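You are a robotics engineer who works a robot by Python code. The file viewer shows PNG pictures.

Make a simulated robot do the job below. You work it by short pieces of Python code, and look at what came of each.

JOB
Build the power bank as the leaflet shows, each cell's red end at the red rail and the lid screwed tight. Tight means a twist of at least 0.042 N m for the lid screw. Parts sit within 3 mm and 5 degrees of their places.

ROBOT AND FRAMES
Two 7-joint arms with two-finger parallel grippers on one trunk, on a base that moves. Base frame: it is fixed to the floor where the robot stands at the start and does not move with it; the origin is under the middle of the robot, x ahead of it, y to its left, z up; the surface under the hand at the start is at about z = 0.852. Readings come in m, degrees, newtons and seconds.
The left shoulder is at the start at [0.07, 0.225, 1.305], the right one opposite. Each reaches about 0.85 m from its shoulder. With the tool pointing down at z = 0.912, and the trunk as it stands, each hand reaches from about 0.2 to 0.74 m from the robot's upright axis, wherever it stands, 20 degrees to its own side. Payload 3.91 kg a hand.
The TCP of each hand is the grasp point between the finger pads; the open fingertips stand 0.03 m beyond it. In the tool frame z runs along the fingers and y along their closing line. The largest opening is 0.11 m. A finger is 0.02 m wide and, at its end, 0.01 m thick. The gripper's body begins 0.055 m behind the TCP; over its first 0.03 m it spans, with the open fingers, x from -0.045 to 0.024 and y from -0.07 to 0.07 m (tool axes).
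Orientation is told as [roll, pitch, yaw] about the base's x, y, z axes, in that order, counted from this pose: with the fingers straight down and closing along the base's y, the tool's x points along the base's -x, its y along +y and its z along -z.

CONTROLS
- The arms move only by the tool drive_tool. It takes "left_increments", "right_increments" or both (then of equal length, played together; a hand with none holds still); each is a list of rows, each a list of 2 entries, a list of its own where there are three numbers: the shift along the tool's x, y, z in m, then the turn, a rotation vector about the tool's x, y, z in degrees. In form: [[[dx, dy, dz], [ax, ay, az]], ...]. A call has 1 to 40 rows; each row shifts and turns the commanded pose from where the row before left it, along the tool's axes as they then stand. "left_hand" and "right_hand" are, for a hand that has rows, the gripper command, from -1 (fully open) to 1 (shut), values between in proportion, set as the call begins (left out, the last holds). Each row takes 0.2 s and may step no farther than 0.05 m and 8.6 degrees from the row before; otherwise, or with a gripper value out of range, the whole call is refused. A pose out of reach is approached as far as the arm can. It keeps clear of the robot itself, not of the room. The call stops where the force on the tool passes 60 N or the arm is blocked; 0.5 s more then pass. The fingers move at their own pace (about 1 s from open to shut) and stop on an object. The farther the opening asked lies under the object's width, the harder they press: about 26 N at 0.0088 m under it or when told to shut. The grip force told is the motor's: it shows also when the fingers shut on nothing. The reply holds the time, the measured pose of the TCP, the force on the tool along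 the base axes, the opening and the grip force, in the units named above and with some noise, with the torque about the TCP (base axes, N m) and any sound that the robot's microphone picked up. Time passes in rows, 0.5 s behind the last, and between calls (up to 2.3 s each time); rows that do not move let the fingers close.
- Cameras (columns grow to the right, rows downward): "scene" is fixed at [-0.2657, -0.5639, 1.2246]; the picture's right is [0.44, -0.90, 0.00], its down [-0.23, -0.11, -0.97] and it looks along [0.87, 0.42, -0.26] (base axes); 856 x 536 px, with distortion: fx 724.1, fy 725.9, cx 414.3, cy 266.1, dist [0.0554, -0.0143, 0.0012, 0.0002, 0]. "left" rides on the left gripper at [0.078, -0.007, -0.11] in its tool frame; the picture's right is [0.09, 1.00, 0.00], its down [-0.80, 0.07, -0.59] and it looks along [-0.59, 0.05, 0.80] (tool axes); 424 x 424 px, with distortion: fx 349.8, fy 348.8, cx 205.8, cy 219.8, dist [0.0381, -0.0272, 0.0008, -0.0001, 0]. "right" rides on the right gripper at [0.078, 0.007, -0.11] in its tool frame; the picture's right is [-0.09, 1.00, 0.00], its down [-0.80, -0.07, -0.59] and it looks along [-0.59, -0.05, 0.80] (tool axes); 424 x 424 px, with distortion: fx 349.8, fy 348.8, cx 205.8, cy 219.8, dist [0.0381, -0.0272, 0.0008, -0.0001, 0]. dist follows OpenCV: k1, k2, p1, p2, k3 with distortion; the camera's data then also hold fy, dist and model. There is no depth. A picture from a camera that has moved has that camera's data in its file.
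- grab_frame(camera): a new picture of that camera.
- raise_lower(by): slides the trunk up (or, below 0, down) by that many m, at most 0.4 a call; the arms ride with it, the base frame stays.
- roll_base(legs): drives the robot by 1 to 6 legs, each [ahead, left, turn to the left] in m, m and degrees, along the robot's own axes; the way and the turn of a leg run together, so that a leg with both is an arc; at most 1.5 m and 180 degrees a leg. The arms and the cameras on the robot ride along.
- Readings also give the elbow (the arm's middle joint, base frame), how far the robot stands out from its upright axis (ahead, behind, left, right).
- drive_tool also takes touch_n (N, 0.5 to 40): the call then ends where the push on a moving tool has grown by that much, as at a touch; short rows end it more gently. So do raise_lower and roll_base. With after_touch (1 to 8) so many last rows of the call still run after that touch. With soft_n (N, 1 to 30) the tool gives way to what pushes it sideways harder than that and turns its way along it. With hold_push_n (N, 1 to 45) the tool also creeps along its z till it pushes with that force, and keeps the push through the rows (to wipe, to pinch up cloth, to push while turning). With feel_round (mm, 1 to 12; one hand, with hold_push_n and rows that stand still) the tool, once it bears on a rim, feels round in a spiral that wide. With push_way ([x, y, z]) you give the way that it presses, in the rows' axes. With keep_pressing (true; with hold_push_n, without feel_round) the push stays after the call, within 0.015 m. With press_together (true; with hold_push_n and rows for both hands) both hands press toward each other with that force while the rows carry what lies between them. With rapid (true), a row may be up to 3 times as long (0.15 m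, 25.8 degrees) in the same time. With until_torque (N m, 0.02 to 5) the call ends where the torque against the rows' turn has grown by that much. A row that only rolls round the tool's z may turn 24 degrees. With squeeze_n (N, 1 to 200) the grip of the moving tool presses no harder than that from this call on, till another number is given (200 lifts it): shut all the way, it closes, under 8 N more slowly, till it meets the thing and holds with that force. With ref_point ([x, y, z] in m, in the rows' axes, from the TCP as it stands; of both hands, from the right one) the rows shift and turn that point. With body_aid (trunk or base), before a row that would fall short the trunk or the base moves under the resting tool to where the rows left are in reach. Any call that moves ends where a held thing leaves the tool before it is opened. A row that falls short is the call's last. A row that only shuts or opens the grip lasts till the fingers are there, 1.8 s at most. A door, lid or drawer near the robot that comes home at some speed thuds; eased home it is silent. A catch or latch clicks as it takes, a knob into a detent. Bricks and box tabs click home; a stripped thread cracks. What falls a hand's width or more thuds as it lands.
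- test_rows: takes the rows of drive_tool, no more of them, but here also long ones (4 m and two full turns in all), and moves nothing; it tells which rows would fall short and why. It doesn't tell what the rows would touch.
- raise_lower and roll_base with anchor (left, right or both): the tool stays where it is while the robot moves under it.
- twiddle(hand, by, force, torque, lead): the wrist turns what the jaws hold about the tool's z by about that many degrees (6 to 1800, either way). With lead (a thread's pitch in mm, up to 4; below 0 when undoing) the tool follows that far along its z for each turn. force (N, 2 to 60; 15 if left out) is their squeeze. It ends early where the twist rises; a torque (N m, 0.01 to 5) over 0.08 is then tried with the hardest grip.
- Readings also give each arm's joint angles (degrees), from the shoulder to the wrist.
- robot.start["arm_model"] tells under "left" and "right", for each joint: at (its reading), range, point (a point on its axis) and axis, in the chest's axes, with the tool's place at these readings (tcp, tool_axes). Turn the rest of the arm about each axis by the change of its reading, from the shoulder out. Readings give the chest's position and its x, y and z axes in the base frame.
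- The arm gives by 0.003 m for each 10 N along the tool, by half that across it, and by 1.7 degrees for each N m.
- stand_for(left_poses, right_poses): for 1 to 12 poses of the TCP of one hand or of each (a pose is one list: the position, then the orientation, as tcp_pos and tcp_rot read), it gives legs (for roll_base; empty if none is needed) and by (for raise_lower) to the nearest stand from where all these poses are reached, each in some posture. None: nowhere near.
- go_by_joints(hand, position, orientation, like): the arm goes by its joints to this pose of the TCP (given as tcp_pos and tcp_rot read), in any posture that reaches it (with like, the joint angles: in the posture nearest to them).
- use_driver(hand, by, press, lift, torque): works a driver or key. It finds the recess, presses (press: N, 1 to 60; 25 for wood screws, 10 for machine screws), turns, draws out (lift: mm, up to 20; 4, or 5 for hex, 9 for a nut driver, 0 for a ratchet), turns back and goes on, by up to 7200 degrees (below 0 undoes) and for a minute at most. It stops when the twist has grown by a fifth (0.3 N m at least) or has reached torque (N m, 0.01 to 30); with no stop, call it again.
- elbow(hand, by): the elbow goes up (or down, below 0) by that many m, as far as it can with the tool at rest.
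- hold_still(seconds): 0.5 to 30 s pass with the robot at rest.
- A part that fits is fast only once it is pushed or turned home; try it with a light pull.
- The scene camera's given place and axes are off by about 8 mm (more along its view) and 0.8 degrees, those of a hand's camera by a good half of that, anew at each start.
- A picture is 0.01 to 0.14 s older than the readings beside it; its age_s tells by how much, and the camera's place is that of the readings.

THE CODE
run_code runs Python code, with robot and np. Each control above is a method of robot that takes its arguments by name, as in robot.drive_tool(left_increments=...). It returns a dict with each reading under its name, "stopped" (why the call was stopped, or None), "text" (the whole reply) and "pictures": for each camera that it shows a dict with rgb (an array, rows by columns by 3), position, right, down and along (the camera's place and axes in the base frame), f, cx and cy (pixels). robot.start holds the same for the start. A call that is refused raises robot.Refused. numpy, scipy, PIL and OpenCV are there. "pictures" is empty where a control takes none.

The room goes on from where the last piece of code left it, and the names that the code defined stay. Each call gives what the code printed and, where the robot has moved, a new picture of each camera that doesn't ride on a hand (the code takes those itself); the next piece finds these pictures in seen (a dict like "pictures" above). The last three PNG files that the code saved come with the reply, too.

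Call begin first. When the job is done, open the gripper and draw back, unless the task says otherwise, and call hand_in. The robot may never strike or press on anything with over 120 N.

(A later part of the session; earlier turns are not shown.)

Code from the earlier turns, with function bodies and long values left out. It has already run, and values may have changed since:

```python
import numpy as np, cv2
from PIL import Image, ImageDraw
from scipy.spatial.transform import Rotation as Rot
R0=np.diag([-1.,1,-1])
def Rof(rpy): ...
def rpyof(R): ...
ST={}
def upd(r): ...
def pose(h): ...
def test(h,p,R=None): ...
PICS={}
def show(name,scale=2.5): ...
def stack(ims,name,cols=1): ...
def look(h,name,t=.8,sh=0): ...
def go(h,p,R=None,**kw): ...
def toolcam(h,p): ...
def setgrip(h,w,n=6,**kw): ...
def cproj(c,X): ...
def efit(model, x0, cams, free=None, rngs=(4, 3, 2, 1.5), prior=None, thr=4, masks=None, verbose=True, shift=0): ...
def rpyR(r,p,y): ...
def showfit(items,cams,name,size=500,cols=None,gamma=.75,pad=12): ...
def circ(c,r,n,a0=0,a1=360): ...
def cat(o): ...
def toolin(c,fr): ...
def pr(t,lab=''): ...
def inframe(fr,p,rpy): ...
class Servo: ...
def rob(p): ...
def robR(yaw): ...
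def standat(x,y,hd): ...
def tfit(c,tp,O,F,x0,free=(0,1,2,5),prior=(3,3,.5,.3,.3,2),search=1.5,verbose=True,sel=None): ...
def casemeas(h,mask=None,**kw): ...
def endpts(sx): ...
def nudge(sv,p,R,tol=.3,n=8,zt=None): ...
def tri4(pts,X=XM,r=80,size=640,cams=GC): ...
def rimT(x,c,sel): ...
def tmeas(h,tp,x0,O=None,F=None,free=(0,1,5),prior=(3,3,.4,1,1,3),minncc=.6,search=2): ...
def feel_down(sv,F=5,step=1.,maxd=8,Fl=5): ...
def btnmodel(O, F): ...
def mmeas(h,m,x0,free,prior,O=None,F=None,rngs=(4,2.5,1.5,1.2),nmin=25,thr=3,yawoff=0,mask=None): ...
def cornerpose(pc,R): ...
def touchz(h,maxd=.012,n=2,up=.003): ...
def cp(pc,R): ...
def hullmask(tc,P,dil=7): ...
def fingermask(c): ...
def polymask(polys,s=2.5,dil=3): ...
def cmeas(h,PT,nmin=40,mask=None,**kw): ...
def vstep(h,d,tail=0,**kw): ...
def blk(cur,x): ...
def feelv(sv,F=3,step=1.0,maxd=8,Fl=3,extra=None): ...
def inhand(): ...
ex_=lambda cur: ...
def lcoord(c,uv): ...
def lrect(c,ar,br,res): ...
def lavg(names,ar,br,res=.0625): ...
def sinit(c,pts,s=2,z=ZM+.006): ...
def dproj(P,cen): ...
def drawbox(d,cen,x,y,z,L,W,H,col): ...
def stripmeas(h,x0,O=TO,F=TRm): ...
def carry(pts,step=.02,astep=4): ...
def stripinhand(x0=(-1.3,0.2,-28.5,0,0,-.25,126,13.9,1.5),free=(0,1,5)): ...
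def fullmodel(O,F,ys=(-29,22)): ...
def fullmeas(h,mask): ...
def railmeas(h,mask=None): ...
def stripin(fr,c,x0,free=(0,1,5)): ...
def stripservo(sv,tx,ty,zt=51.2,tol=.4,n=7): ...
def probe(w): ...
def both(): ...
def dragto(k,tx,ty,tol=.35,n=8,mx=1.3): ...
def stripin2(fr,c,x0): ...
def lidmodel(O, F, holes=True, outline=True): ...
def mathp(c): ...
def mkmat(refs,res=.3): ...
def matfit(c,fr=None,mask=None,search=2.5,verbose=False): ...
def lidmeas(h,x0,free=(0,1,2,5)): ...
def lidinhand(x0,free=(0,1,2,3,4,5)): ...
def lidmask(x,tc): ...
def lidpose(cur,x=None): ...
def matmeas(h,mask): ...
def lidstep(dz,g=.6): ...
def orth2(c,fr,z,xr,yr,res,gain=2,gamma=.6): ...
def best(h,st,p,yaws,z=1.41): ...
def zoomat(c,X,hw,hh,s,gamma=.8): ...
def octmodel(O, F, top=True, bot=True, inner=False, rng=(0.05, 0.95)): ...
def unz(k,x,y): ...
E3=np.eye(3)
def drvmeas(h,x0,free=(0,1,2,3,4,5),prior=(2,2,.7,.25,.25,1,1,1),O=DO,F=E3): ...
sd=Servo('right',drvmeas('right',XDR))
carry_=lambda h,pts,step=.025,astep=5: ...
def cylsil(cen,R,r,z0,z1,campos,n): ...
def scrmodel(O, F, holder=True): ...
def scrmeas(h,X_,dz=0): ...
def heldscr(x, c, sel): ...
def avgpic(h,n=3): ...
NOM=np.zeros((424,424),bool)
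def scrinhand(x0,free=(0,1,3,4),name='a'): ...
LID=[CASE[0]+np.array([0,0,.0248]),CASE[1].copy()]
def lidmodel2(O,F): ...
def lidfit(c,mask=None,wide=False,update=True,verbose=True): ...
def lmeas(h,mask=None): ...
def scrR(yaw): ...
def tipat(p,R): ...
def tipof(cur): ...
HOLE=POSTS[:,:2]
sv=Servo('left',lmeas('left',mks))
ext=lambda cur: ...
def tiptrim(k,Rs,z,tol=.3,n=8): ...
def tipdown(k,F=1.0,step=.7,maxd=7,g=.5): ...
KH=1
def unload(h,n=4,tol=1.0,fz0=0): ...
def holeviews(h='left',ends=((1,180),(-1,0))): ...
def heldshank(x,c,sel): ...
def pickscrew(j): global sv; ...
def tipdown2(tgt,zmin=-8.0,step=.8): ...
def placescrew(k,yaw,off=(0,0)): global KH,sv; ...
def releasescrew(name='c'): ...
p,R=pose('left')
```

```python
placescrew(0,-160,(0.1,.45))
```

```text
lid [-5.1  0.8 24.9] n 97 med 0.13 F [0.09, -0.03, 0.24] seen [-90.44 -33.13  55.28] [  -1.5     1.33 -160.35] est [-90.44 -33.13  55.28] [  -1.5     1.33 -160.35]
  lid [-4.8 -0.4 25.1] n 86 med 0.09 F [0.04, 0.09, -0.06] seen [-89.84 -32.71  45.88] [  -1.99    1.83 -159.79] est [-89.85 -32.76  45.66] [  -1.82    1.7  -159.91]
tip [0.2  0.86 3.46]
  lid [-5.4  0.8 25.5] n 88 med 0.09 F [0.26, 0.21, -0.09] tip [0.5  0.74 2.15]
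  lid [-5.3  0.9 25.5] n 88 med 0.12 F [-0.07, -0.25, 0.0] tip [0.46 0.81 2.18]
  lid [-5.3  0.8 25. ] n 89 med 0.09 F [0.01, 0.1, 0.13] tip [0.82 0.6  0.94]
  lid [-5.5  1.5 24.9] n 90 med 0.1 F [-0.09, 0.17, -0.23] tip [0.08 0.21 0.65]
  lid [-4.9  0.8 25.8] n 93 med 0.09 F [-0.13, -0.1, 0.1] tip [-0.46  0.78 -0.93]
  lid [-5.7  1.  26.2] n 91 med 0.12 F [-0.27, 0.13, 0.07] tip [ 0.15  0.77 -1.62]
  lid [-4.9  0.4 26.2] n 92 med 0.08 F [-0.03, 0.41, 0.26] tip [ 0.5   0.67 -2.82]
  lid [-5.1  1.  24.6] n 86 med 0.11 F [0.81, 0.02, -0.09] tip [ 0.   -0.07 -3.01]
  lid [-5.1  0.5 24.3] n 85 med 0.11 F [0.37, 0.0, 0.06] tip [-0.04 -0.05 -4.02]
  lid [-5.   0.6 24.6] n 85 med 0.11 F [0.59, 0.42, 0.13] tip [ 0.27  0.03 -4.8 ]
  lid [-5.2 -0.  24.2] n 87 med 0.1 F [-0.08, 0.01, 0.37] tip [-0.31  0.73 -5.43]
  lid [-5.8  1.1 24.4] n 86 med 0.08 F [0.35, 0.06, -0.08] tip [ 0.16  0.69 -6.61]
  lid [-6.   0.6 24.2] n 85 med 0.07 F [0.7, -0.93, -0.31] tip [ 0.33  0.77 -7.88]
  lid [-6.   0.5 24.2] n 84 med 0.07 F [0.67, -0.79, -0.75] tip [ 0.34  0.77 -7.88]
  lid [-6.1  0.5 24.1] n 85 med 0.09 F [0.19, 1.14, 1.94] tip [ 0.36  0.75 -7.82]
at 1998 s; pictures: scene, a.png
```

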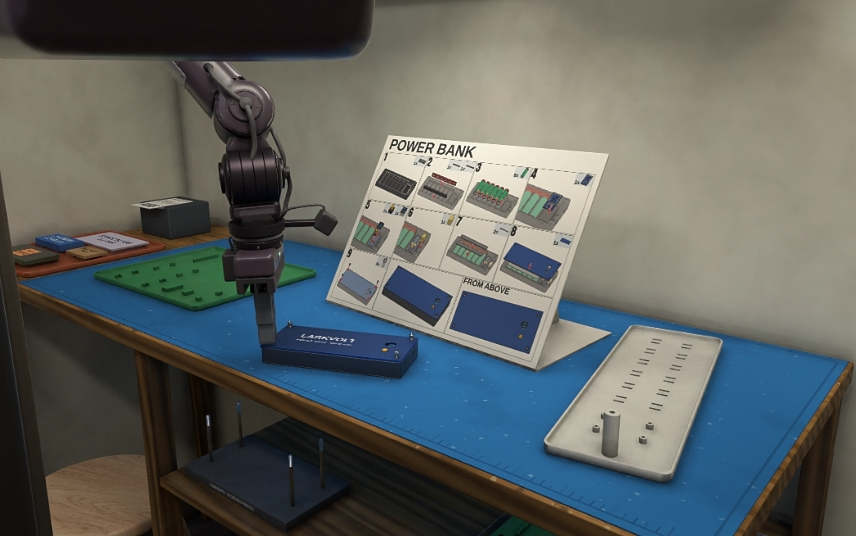

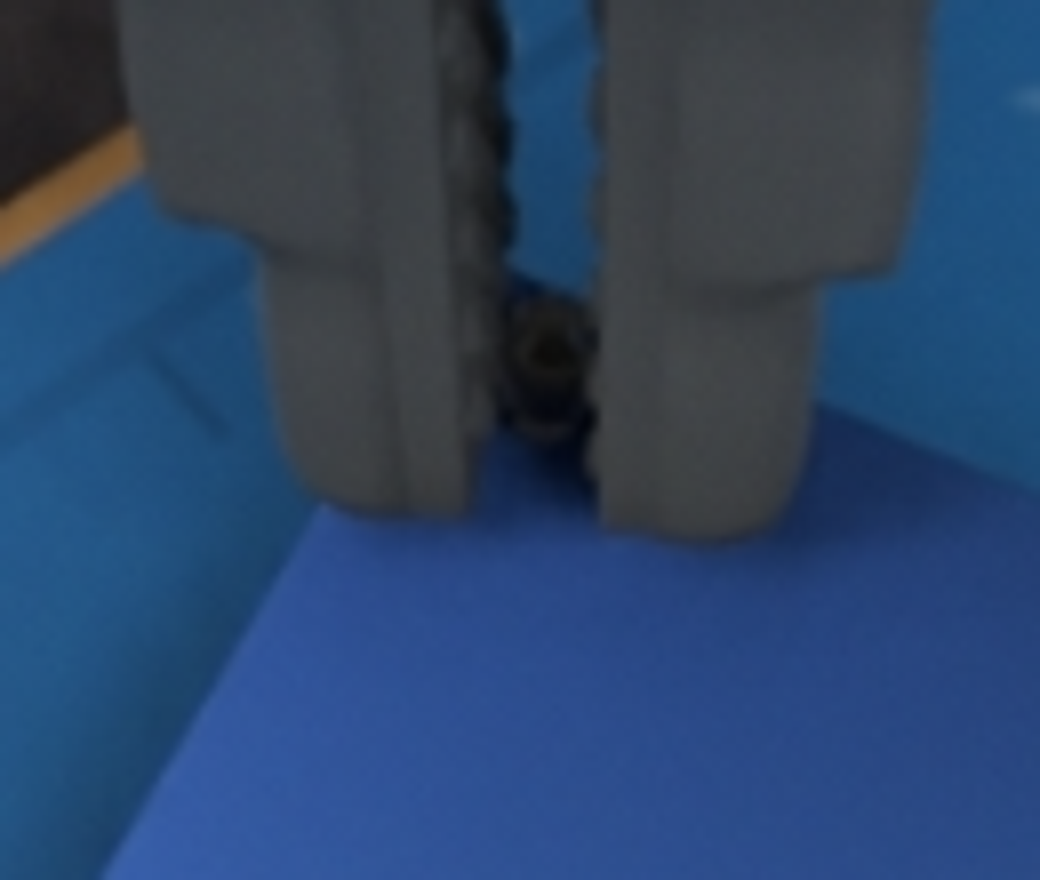

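```python
releasescrew()
p,R=pose('left');go('left',[p[0],p[1],.96],R,quiet=True,grip=-1)
FV=[]
for p_,y_ in(([36,0,55],180),([0,-22,115],-90),([-36,0,55],0)):
    go('left',*inframe(LID,p_,[0,0,y_]),quiet=True,step=.025)
    c=look('left',f'FV{len(FV)}',t=1.0);fr=lidfit(c,wide=True);cm_=matfit(c);print('lid in the mat frame',(cm_[1].T@(fr[0]-cm_[0])*1000).round(2),Rot.from_matrix(cm_[1].T@fr[1]).as_euler('xyz',degrees=True).round(2));FV.append((c,fr))
def headmodel(O,F): 
    return lambda x,c,sel:(lambda P:(O+(P[0]+x[:3])@F.T/1000,P[1]@F.T,0))(circ([0,0,0],x[3],24,*(lambda v:(np.degrees(np.arctan2(v[1],v[0]))+70,np.degrees(np.arctan2(v[1],v[0]))+290))(F.T@(c['position']-O)*1000-x[:3])))
def inlid(c,fr):
    q=dict(c);q['position']=fr[1].T@(c['position']-fr[0])
    for k in('right','down','along'): q[k]=fr[1].T@c[k]
    return q
LCs=[inlid(*t) for t in FV];hmz=headmodel(np.zeros(3),E3);HD=[];items=[]
for k in range(4):
    cs=[LCs[1],LCs[0 if HOLE[k][0]>0 else 2]]
    x=efit(hmz,[*HOLE[k],7.8,3.2],cs,rngs=(3,2,1.5,1.2),prior=[1.5,1.5,1.5,.1],masks=[fingermask(FV[0][0])]*2);HD.append(x);print('   offset',(x[:2]-HOLE[k]).round(2))
stack([Image.fromarray(o_[0]['rgb']).crop((0,0,424,290)).resize((848,580),Image.LANCZOS).rotate(180) for o_ in FV],'b',2)
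```

```text
lid [-5.1  0.3 24.7] n 121 med 0.17 
  lid [-5.4  0.1 24.8] n 188 med 0.18 lid in the mat frame [-1.15 -0.4  24.75] [0.02 0.03 1.18]
  lid [-4.6  0.5 24.6] n 244 med 0.14 lid in the mat frame [-0.69 -0.5  24.53] [ 0.04 -0.01  1.18]
  lid [-4.9  2.5 25. ] n 165 med 0.12 lid in the mat frame [-0.39 -0.29 24.46] [-0.01 -0.04  1.12]
efit [-90.04 -32.06   7.93   2.98] n 48 med px 0.09
   offset [-0.59  0.42]
efit [ 89.54 -33.1    5.92   2.88] n 48 med px 0.26
   offset [ 0.09 -0.62]
efit [-89.58  33.12   7.85   2.92] n 33 med px 0.16
   offset [-0.13  0.64]
efit [89.64 32.15  6.27  2.88] n 48 med px 0.16
   offset [ 0.19 -0.33]
at 2015 s; pictures: scene, c.png, b.png
```

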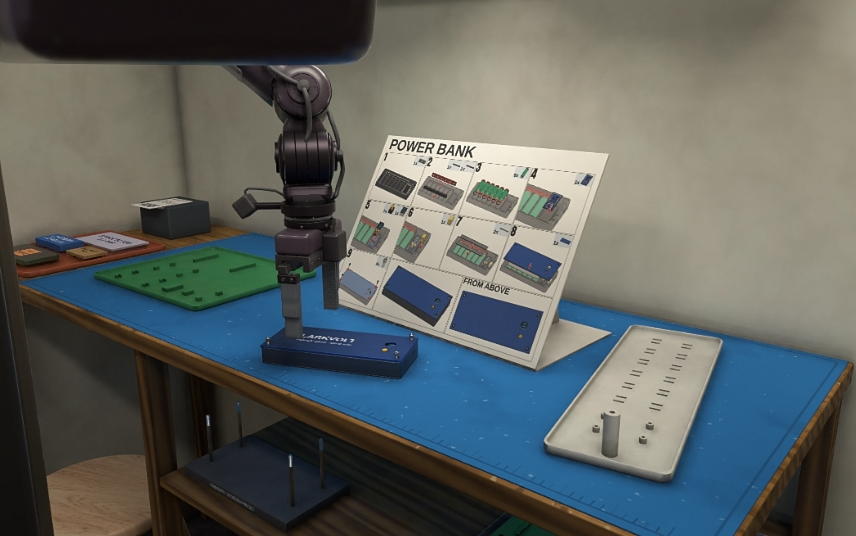

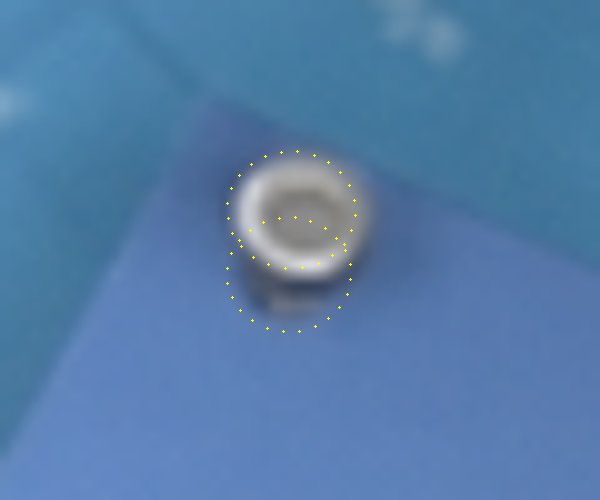

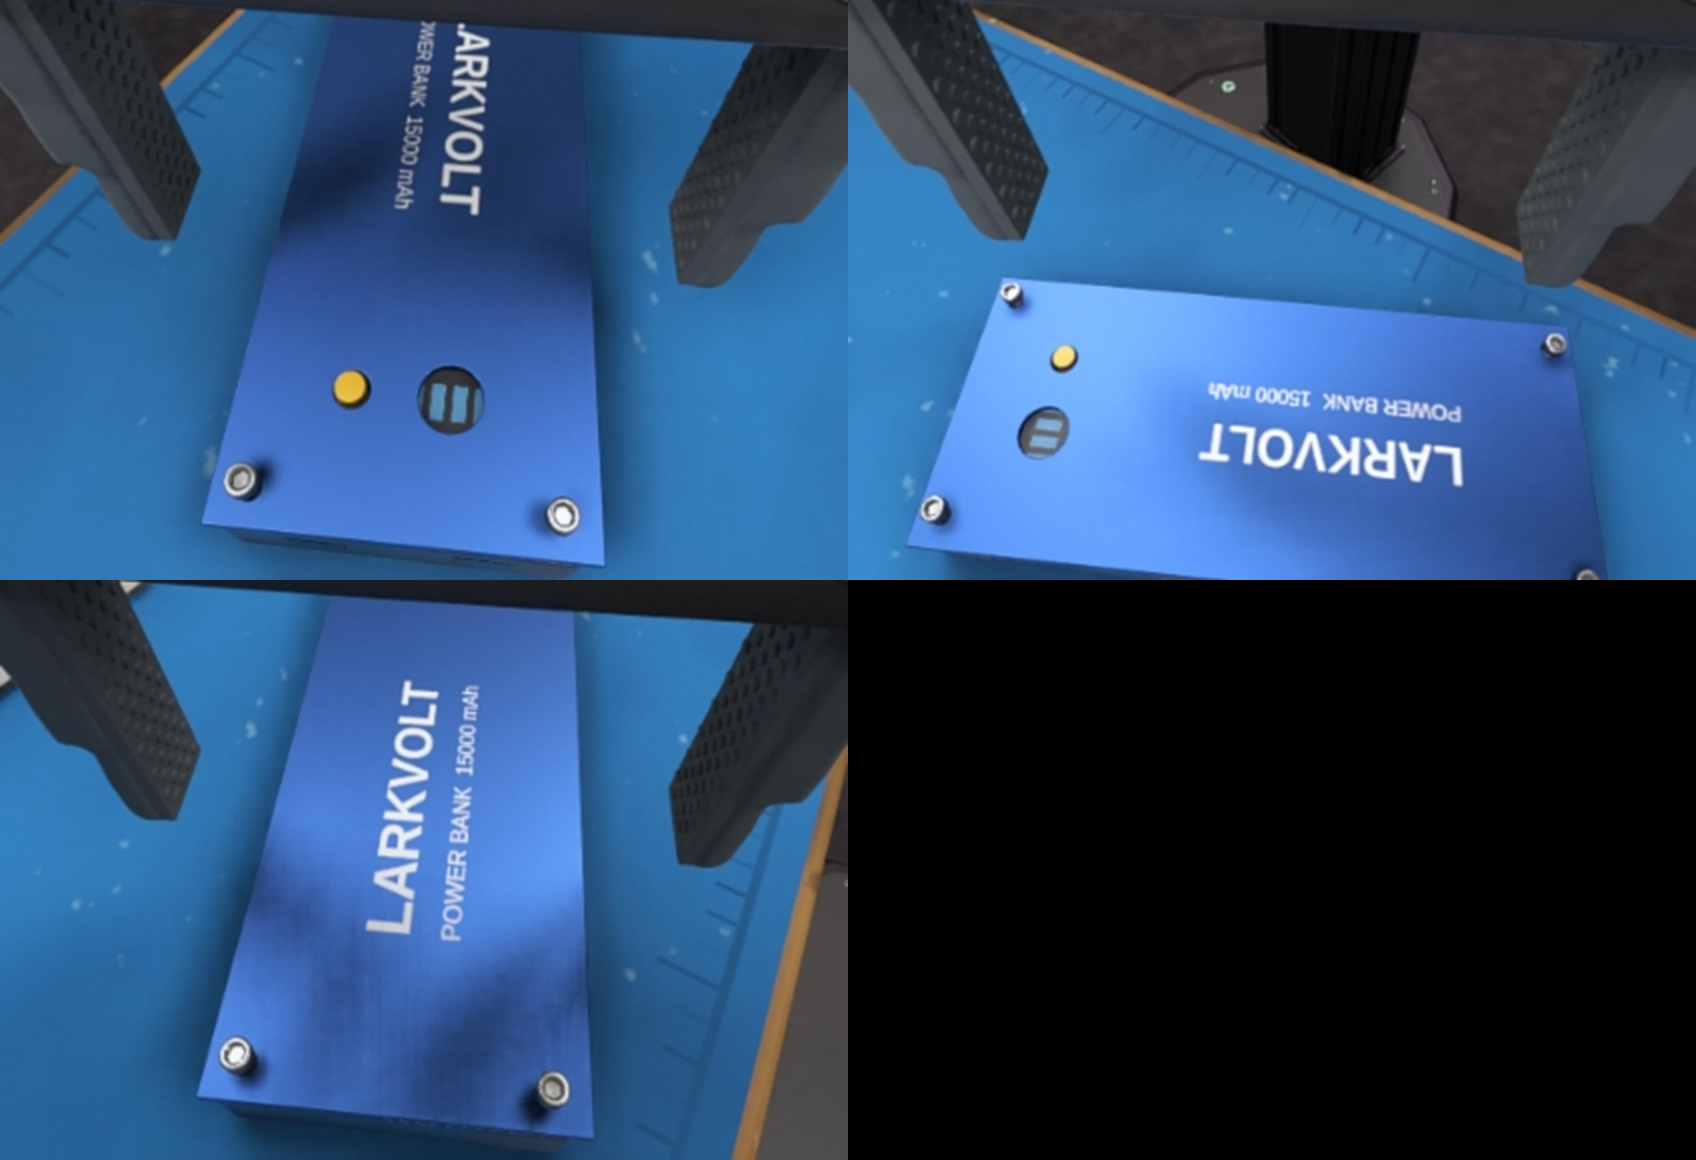

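```python
corn=[LID[0]+LID[1]@np.r_[h_,0]/1000 for h_ in HOLE]
for st in([.02,-.22,38],[.05,-.15,38]):
    print(st)
    for p_ in [[c_[0],c_[1],.985] for c_ in corn]+[[.389,-.46,1.03]]: print('  ',np.round(p_,3),best('right',st,p_,[130]))
p,R=pose('left');go('left',[p[0],p[1],1.0],R,quiet=True)
print(test('left',rob([.42,.15,1.15]),robR(-60)));go('left',rob([.42,.15,1.15]),robR(-60))
print(test('right',rob([.38,-.2,1.12]),robR(90)));go('right',rob([.38,-.2,1.12]),robR(90),step=.025)
```

```text
[0.02, -0.22, 38]
   [ 0.443 -0.002  0.985] [(130, [79, 24, -106, 86, -69, -8, 61], [0.0001, 15.0661])]
   [ 0.472 -0.178  0.985] [(130, [77, 58, -107, 111, -66, -16, 49], [0.0, 18.2469])]
   [0.507 0.009 0.985] [(130, [82, 22, -109, 74, -67, -1, 51], [0.0001, 17.3774])]
   [ 0.536 -0.168  0.985] [(130, [76, 56, -103, 98, -67, -11, 39], [0.0001, 17.333])]
   [ 0.389 -0.46   1.03 ] [(130, [21, 122, -84, 138, -27, -12, 8], [0.0, 6.3821])]
[0.05, -0.15, 38]
   [ 0.443 -0.002  0.985] [(130, [83, 34, -113, 105, -65, -12, 67], [0.0, 18.9625])]
   [ 0.472 -0.178  0.985] [(130, [49, 73, -81, 121, -69, -25, 41], [0.0001, 14.6812])]
   [0.507 0.009 0.985] [(130, [84, 34, -113, 94, -64, -7, 57], [0.0, 20.0082])]
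   [ 0.536 -0.168  0.985] [(130, [46, 69, -71, 109, -73, -21, 32], [0.0001, 10.9137])]
   [ 0.389 -0.46   1.03 ] [(130, [26, 130, -102, 134, -17, -7, -8], [0.0001, 9.7608])]
every row is in reach
left p=[ 0.4618 -0.2981  1.1505] rot=[-0.2, 0.1, -90.1] F=[-0.9, -1.0, 0.0] T=[0.02, 0.03, -0.02] open=0.1095 gf=0.1 j=[103.8, 41.2, -105.6, 115.5, -79.7, 6.5, 103.5]
every row is in reach
right p=[ 0.2498 -0.5818  1.12  ] rot=[-0.1, -0.2, 60.3] F=[0.3, 0.2, 0.2] T=[-0.01, 0.0, 0.0] open=0.0231 gf=25.5 j=[109.0, 52.8, -117.8, 125.6, -73.1, 1.9, 70.1]
at 2020 s; pictures: scene
```

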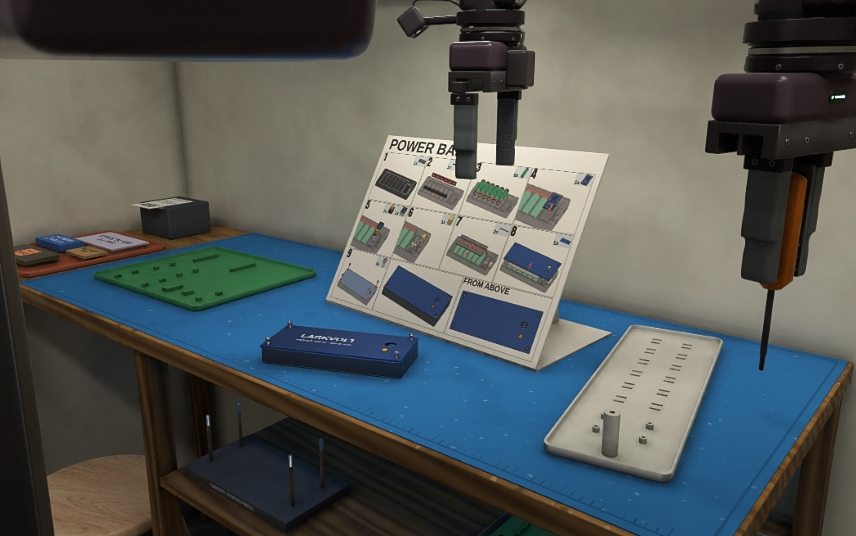

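```python
standat(.02,-.22,38)
print(ST['robot x, y, heading'],ST['right_tcp_pos'],ST['right_opening'])
go('left',rob([.36,.36,1.15]),robR(-90),quiet=True)
go('right',*inframe(LID,[60,-10,130],[0,0,-120]),quiet=True,step=.02)
print(ST['right_tcp_rot'],ST['right_joint angles'])
c=look('right','K1',sh=2.5)
mkd=hullmask(toolcam('right',PICS['K1']),np.array([[a,b,z] for a in(-.0125,.0125) for b in(-.0125,.0125) for z in(-.03,.036)]),3)|hullmask(toolcam('right',PICS['K1']),np.array([[a,b,z] for a in(-.003,.003) for b in(-.003,.003) for z in(.03,.102)]),3)
fr=lidfit(c,mask=mkd,wide=True);print();pr(toolin(c,fr))
def shaft(x,c,sel):
    # tip centre in the heading frame, roll, pitch, yaw, shaft r, bit r
    R=R0@rpyR(*x[3:6]);cen=R0@x[:3]/1000
    o,a=cylsil(cen,R,x[6],14,40,c['position'],14);o2,_=cylsil(cen,R,x[7],0,9,c['position'],5);o+=o2+[circ([0,0,0],x[7],5,a-50,a+50)]
    P,T=cat(o);return cen+P@R.T/1000,T@R.T,0
tc=toolcam('right',PICS['DG2'])
XT=efit(shaft,[0,0,-97,0,0,0,2,1.6],[tc],free=[0,1,3,6,7],rngs=(3,2,1.2),prior=[2,2,1,1,1,1,.3,.3],masks=[NOM],thr=3)
showfit([(shaft,XT)],[tc,toolcam('right',PICS['K1'])],'a',size=800,pad=10)
```

```text
[0.0213, -0.2195, 39.3] None [0.2526, 0.1613, 1.1495] [0.4439, -0.1365, 1.1201]
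[0.0213, -0.2195, 39.3] [0.4439, -0.1365, 1.1201] 0.0231
[0.0, 0.3, 159.5] [95.3, 50.7, -125.9, 109.3, -58.6, -7.2, 25.5]
  lid [-4.9  1.5 24.7] n 253 med 0.1 
 [ 59.66  -8.   130.55] [   0.01    0.26 -120.23]
efit [ -0.13   0.19 -97.     0.05   0.     0.     2.04   1.56] n 43 med px 0.05
at 2029 s; pictures: scene, K1.png, a.png
```

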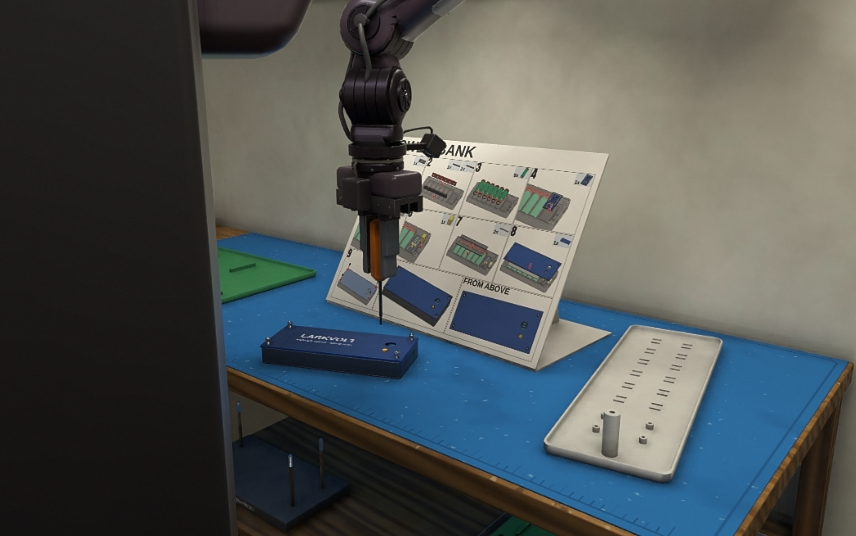

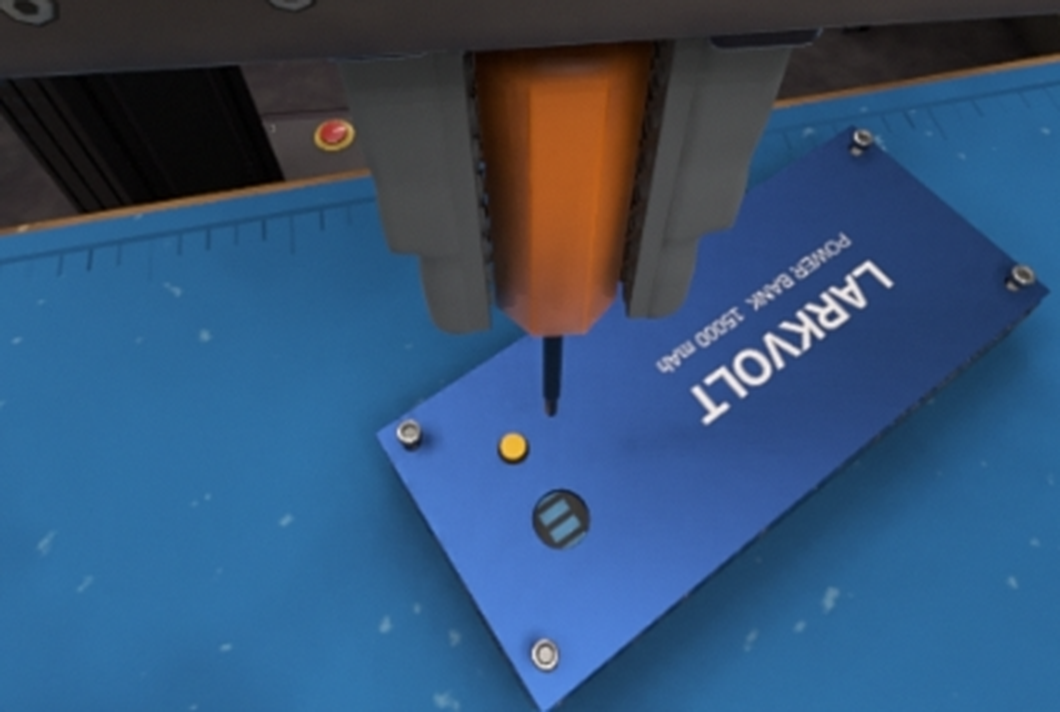

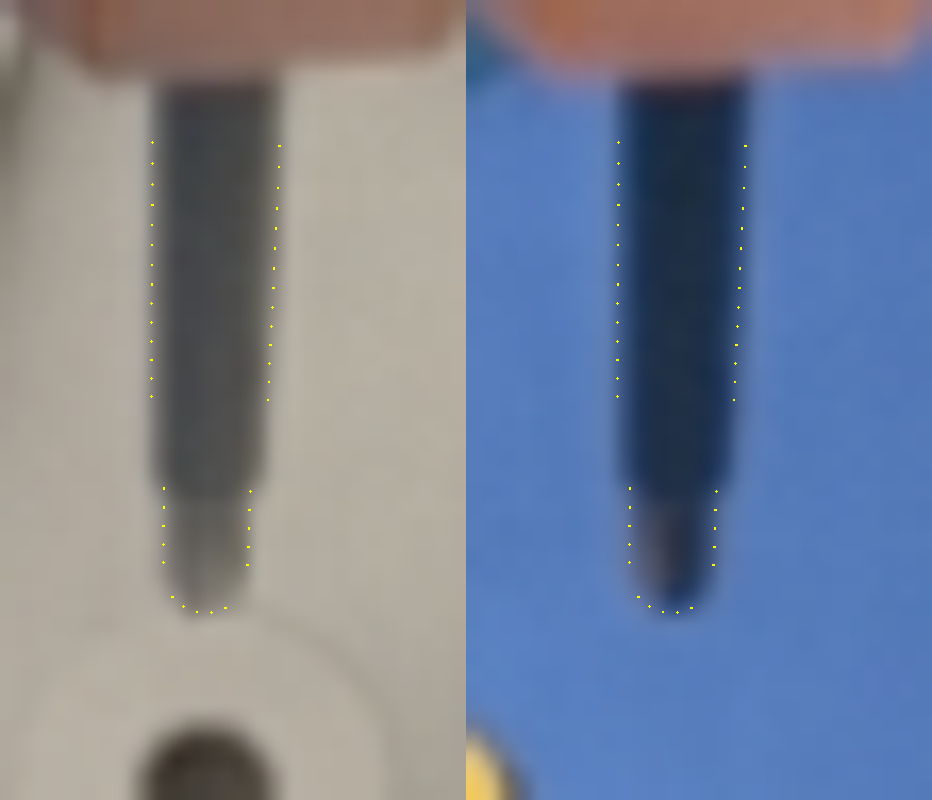

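```python
DT=np.array([-.13,.19,-97.]);HOFF={0:(-.3,.5),1:(0,-.6),2:(.1,.6),3:(.2,-.4)}
def dtip(cur): return cur[0]+cur[1]@R0@DT
def over(k,zhead,yaw=-120,tol=.5,travel=True):
    global sd
    Rd=Rof([0,0,yaw]);t=np.r_[HOLE[k]+HOFF[k],zhead+5]-Rd@R0@DT;W=lambda q:LID[0]+LID[1]@np.array(q)/1000
    if travel: go('right',W(t+[0,0,14]),LID[1]@Rd,quiet=True,step=.02,astep=6)
    sd=Servo('right',lmeas('right',mkd));sd.see()
    sd.to(t,Rd,step=5);sd.see();nudge(sd,t,Rd,tol=tol)
    print('tip',(dtip(sd.cur)-np.r_[HOLE[k]+HOFF[k],0]).round(2),ST['right_joint angles'])
over(1,7.8)
show('K1',2.5)
r=upd(robot.use_driver(hand='right',by=1080,press=10,lift=5,torque=.06));print(r['text'])
c=look('right','K2',sh=2.5)
```

```text
lid [-5.4  1.1 24.6] n 223 med 0.09 F [-0.02, 0.15, -0.61] seen [ 89.24 -34.78 123.96] [   0.18   -0.44 -119.73] est [ 89.24 -34.78 123.96] [   0.18   -0.44 -119.73]
  lid [-4.7  1.8 23.7] n 198 med 0.11 F [-0.16, -0.15, -0.4] seen [ 88.95 -33.5  109.76] [  -0.18    0.08 -120.01] est [ 89.09 -33.3  109.78] [  -0.09    0.04 -120.01]
tip [-0.46 -0.13 12.76] [90.3, 56.8, -124.6, 113.7, -57.6, -13.3, 22.7]
clock: 2091.2
left_tcp_pos: [0.07, 0.2862, 1.1505]
left_tcp_rot: [-0.3, 0.1, -50.5]
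left_ft_force: [-0.3, 0.4, -0.8]
left_wrist_torque: [0.01, -0.02, 0.01]
left_opening: 0.1095
left_grip_force: 0.0
left_joint angles: [143.5, 80.7, -144.7, 124.4, -84.7, 5.2, 40.2]
left_elbow: [-0.2176, 0.258, 1.4408]
right_tcp_pos: [0.4693, -0.1812, 0.9865]
right_tcp_rot: [-0.1, -0.5, 44.9]
right_ft_force: [-0.1, -1.3, -0.4]
right_wrist_torque: [-0.02, 0.01, 0.04]
right_opening: 0.0231
right_grip_force: 26.2
right_joint angles: [48.8, 61.6, -72.0, 112.5, -78.3, -24.7, 129.6]
right_elbow: [0.4775, -0.4689, 1.3056]
trunk travel left (down, up): [-0.902, 0.038]
robot x, y, heading: [0.0214, -0.2195, 39.3]
stands out: [0.453, 0.265, 0.593, 0.553]
chest position: [0.0241, -0.2153, 1.4032]
chest axes: [[0.7739, 0.6333, -0.0033], [-0.6333, 0.7739, -0.0004], [0.0023, 0.0024, 1.0]]
turned: 827.0
at 2092 s; pictures: scene, K1.png, K2.png
```

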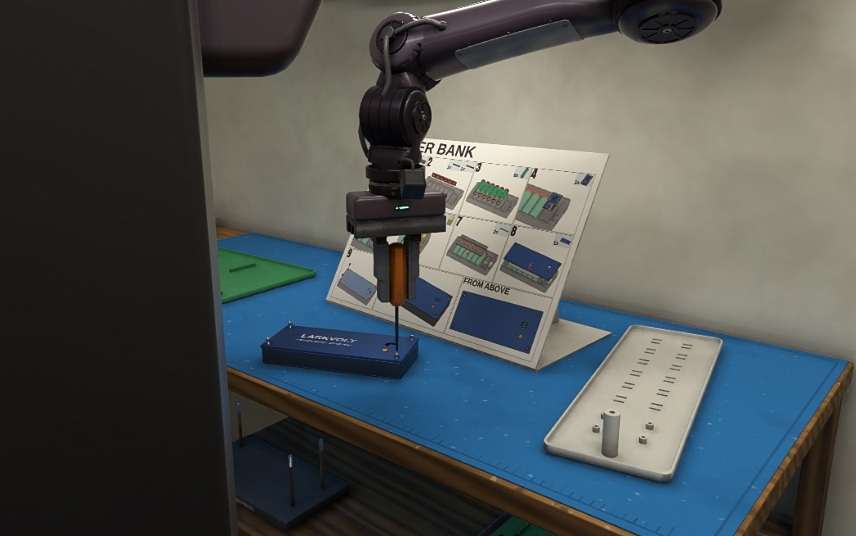

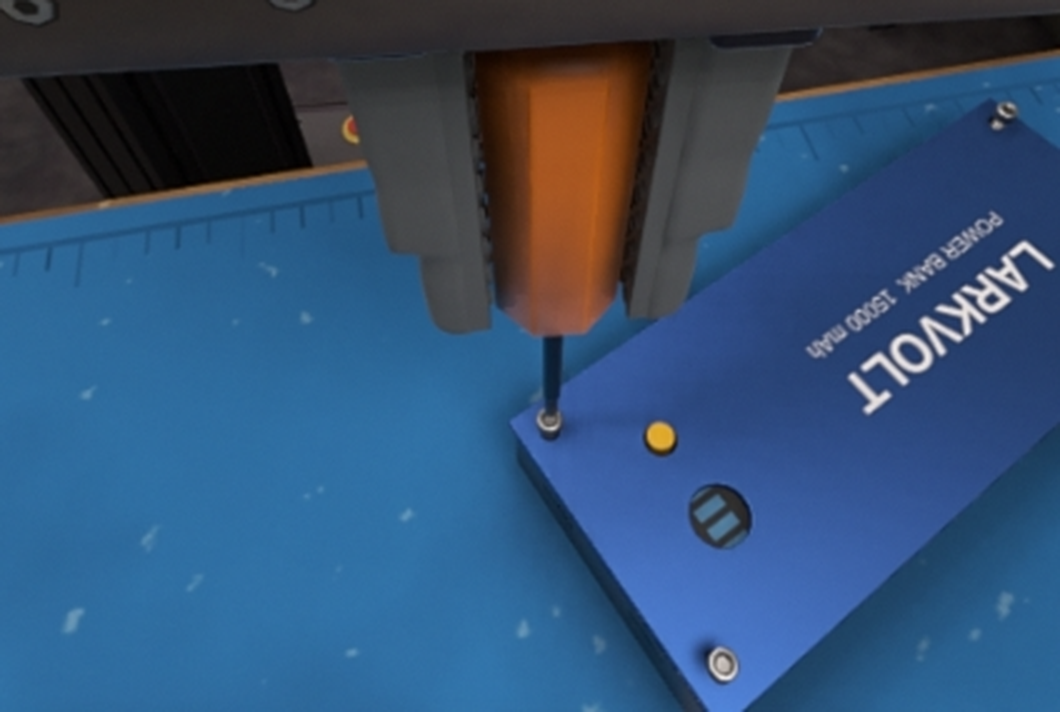

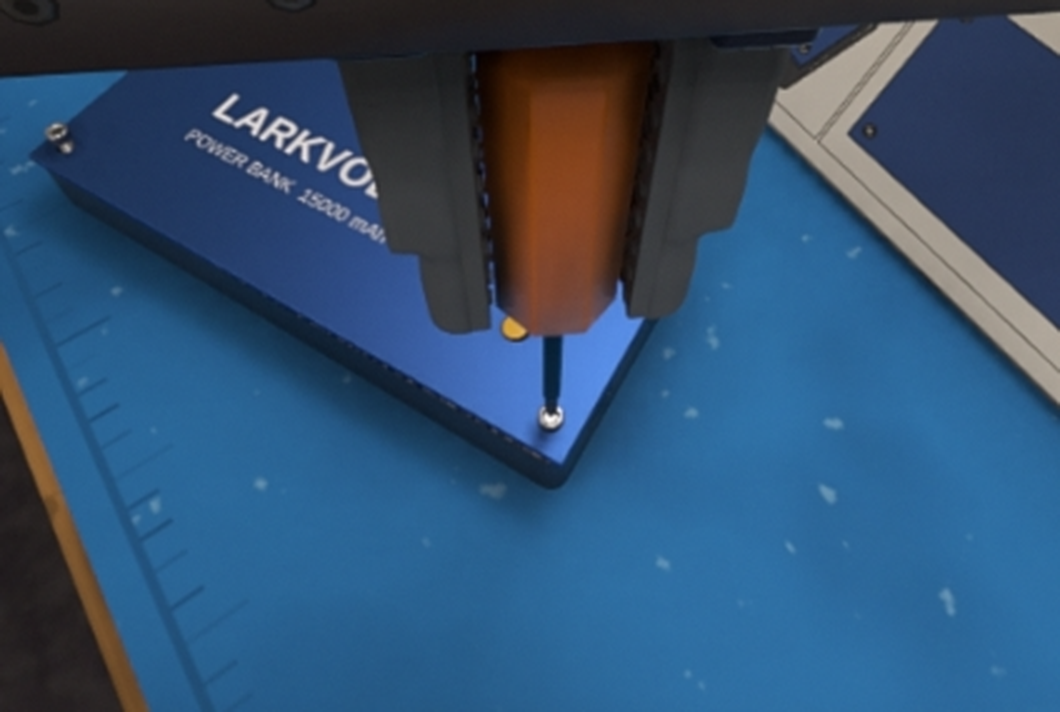

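```python
def sceneavg(n=4):
    fs=[robot.grab_frame(camera='scene')['pictures']['scene'] for _ in range(n)]
    S_=dict(fs[0]);S_['rgb']=np.clip(255*(np.mean([f_['rgb'] for f_ in fs],0)/255*1.5)**.7,0,255).astype(np.uint8);return S_
def showheads(name='b'):
    S_=sceneavg();stack([Image.fromarray(S_['rgb']).crop(b_).resize((800,800),Image.BICUBIC) for b_ in((255,312,305,362),(378,322,428,372))],name,2)
LOG={k:[] for k in range(4)};LOG[1].append((827,None))
def drivescrew(k,by=1080,torque=.06):
    r=upd(robot.use_driver(hand='right',by=by,press=10,lift=5,torque=torque))
    ex=[l for l in r['text'].split('\n') if not l.startswith(('left_','right_elbow','trunk','robot x','stands','chest'))]
    print(' | '.join(ex),'| stopped:',r.get('stopped'));LOG[k].append((r.get('turned'),r.get('stopped')));return r
def reaim(k,zhead):
    c=look('right','K1');fr=lidfit(c,mask=mkd);cur=toolin(c,fr);yaw=rpyof(cur[1])[2];print('tip now',(dtip(cur)-np.r_[HOLE[k]+HOFF[k],0]).round(2))
    over(k,zhead,yaw=yaw,travel=False,tol=.7)
showheads('c')
reaim(1,6.5);r=drivescrew(1);showheads()
```

```text
lid [-3.7  1.1 24.9] n 124 med 0.1 tip now [ 0.26 -0.95 11.29]
  lid [-3.6  1.1 25. ] n 124 med 0.08 F [0.07, 0.14, -0.58] seen [ 90.26 -34.46 108.24] [ -0.01  -0.51 125.39] est [ 90.26 -34.46 108.24] [ -0.01  -0.51 125.39]
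  lid [-3.9  0.7 25.1] n 122 med 0.09 F [0.01, -0.09, -0.25] seen [ 90.11 -33.04 108.76] [  0.11   0.15 125.37] est [ 89.82 -32.95 108.63] [  0.06   0.07 125.37]
tip [ 0.57 -0.5  11.76] [49.8, 61.4, -72.8, 111.9, -78.6, -23.9, 129.5]
clock: 2142.7 | right_tcp_pos: [0.4699, -0.181, 0.9847] | right_tcp_rot: [0.0, -0.4, 34.7] | right_ft_force: [0.7, 0.0, 0.8] | right_wrist_torque: [0.0, -0.03, 0.02] | right_opening: 0.0231 | right_grip_force: 25.7 | right_joint angles: [45.4, 60.9, -68.0, 111.8, -79.8, -25.9, 139.0] | turned: 111.0 | stopped: None
at 2143 s; pictures: scene, c.png, b.png
```

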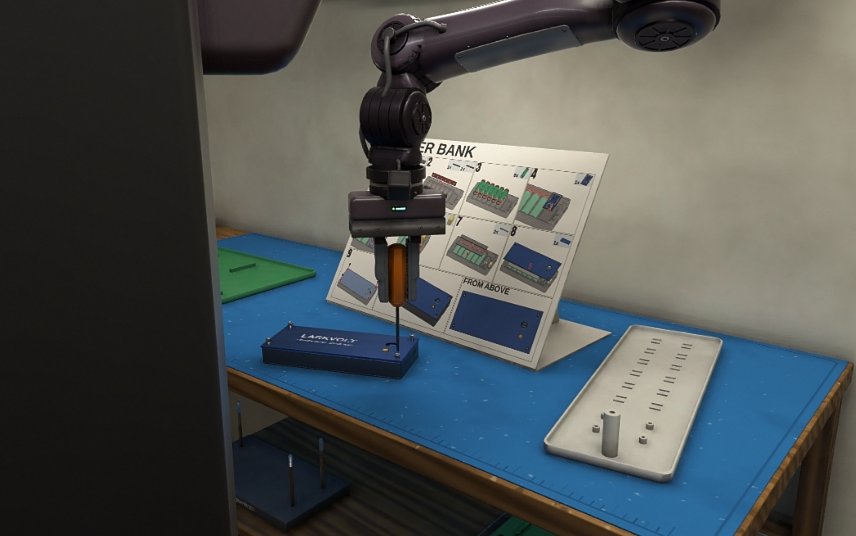

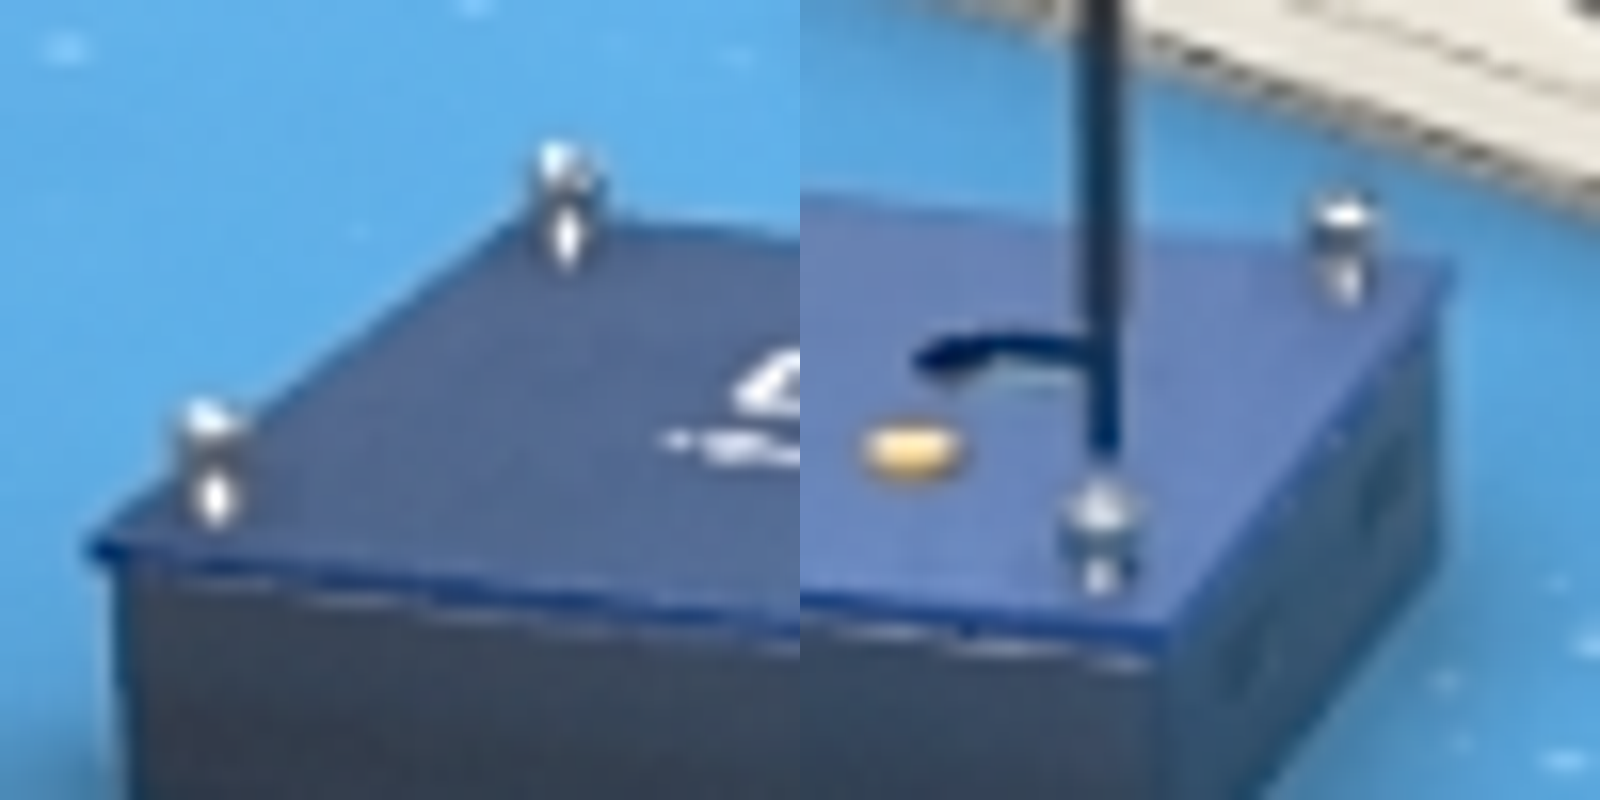

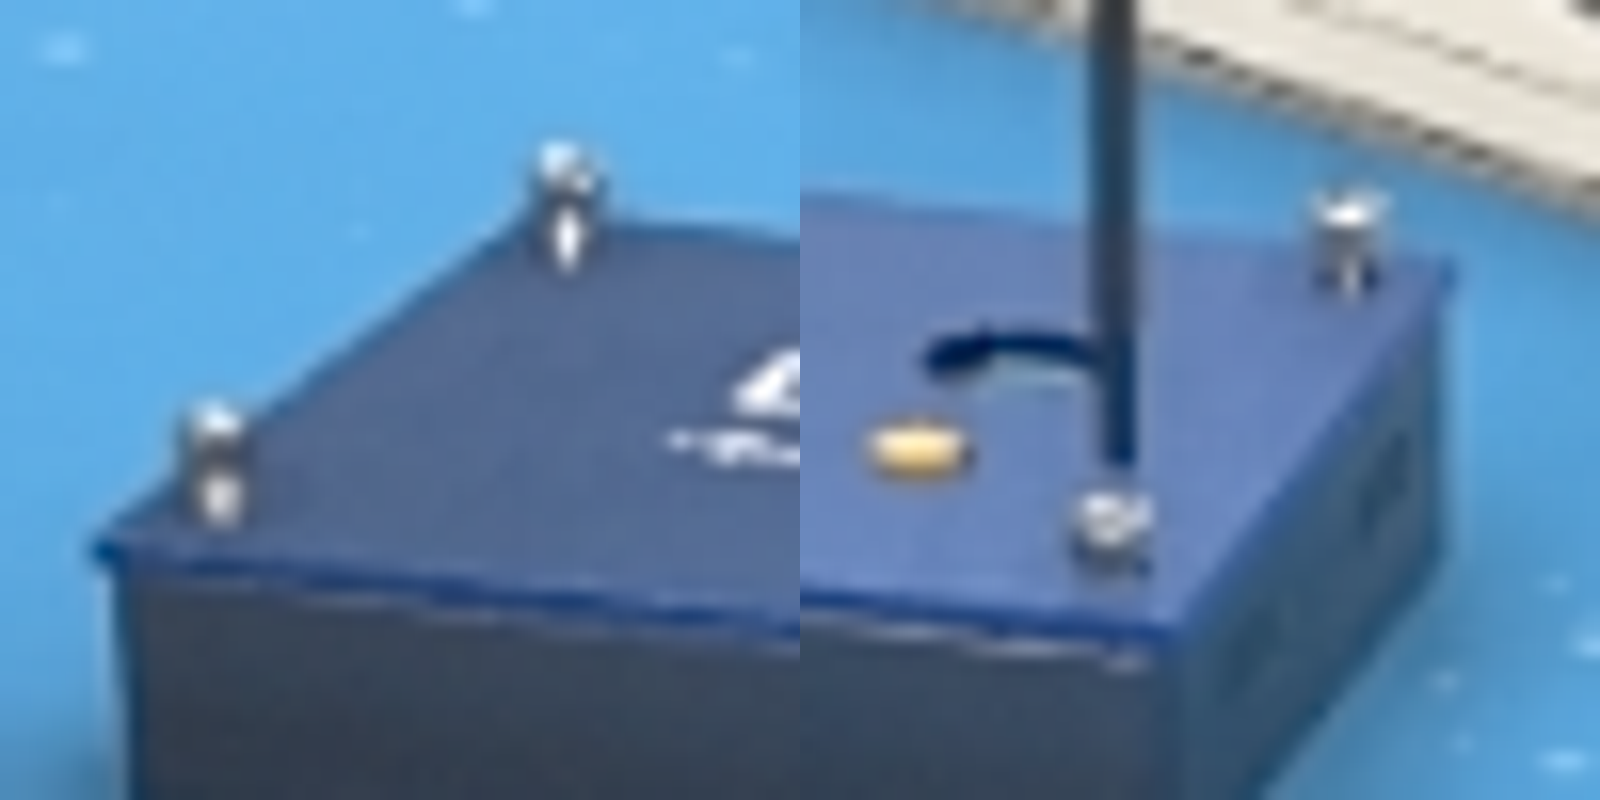

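```python
print([k for k in r if not k.startswith(('left','right'))])
vstep('right',[0,0,6]);over(1,5.5);r=drivescrew(1);showheads()
```

```text
['stopped', 'text', 'clock', 'trunk travel left (down, up)', 'robot x, y, heading', 'stands out', 'chest position', 'chest axes', 'turned', 'pictures']
  lid [-4.5  1.3 24.6] n 226 med 0.1 F [-0.22, 0.14, -0.6] seen [ 89.27 -33.   122.46] [   0.27   -0.   -119.82] est [ 89.27 -33.   122.46] [   0.27   -0.   -119.82]
  lid [-3.2  1.  24.1] n 193 med 0.12 F [0.05, 0.11, -0.25] seen [ 89.55 -32.87 107.71] [  -0.36   -0.08 -119.81] est [ 89.38 -32.98 107.61] [  -0.18   -0.04 -119.91]
tip [-0.26  0.41 10.71] [58.8, 62.4, -84.7, 112.4, -73.3, -21.6, 15.5]
clock: 2205.3 | right_tcp_pos: [0.4691, -0.1821, 0.9828] | right_tcp_rot: [-0.2, -0.7, 32.5] | right_ft_force: [0.6, 0.9, -4.1] | right_wrist_torque: [0.15, -0.05, 0.02] | right_opening: 0.0231 | right_grip_force: 25.8 | right_joint angles: [44.7, 60.8, -68.7, 111.4, -78.4, -26.9, 140.6] | turned: 792.0 | stopped: it turns freely and follows no thread | stopped: it turns freely and follows no thread
at 2205 s; pictures: scene, b.png
```

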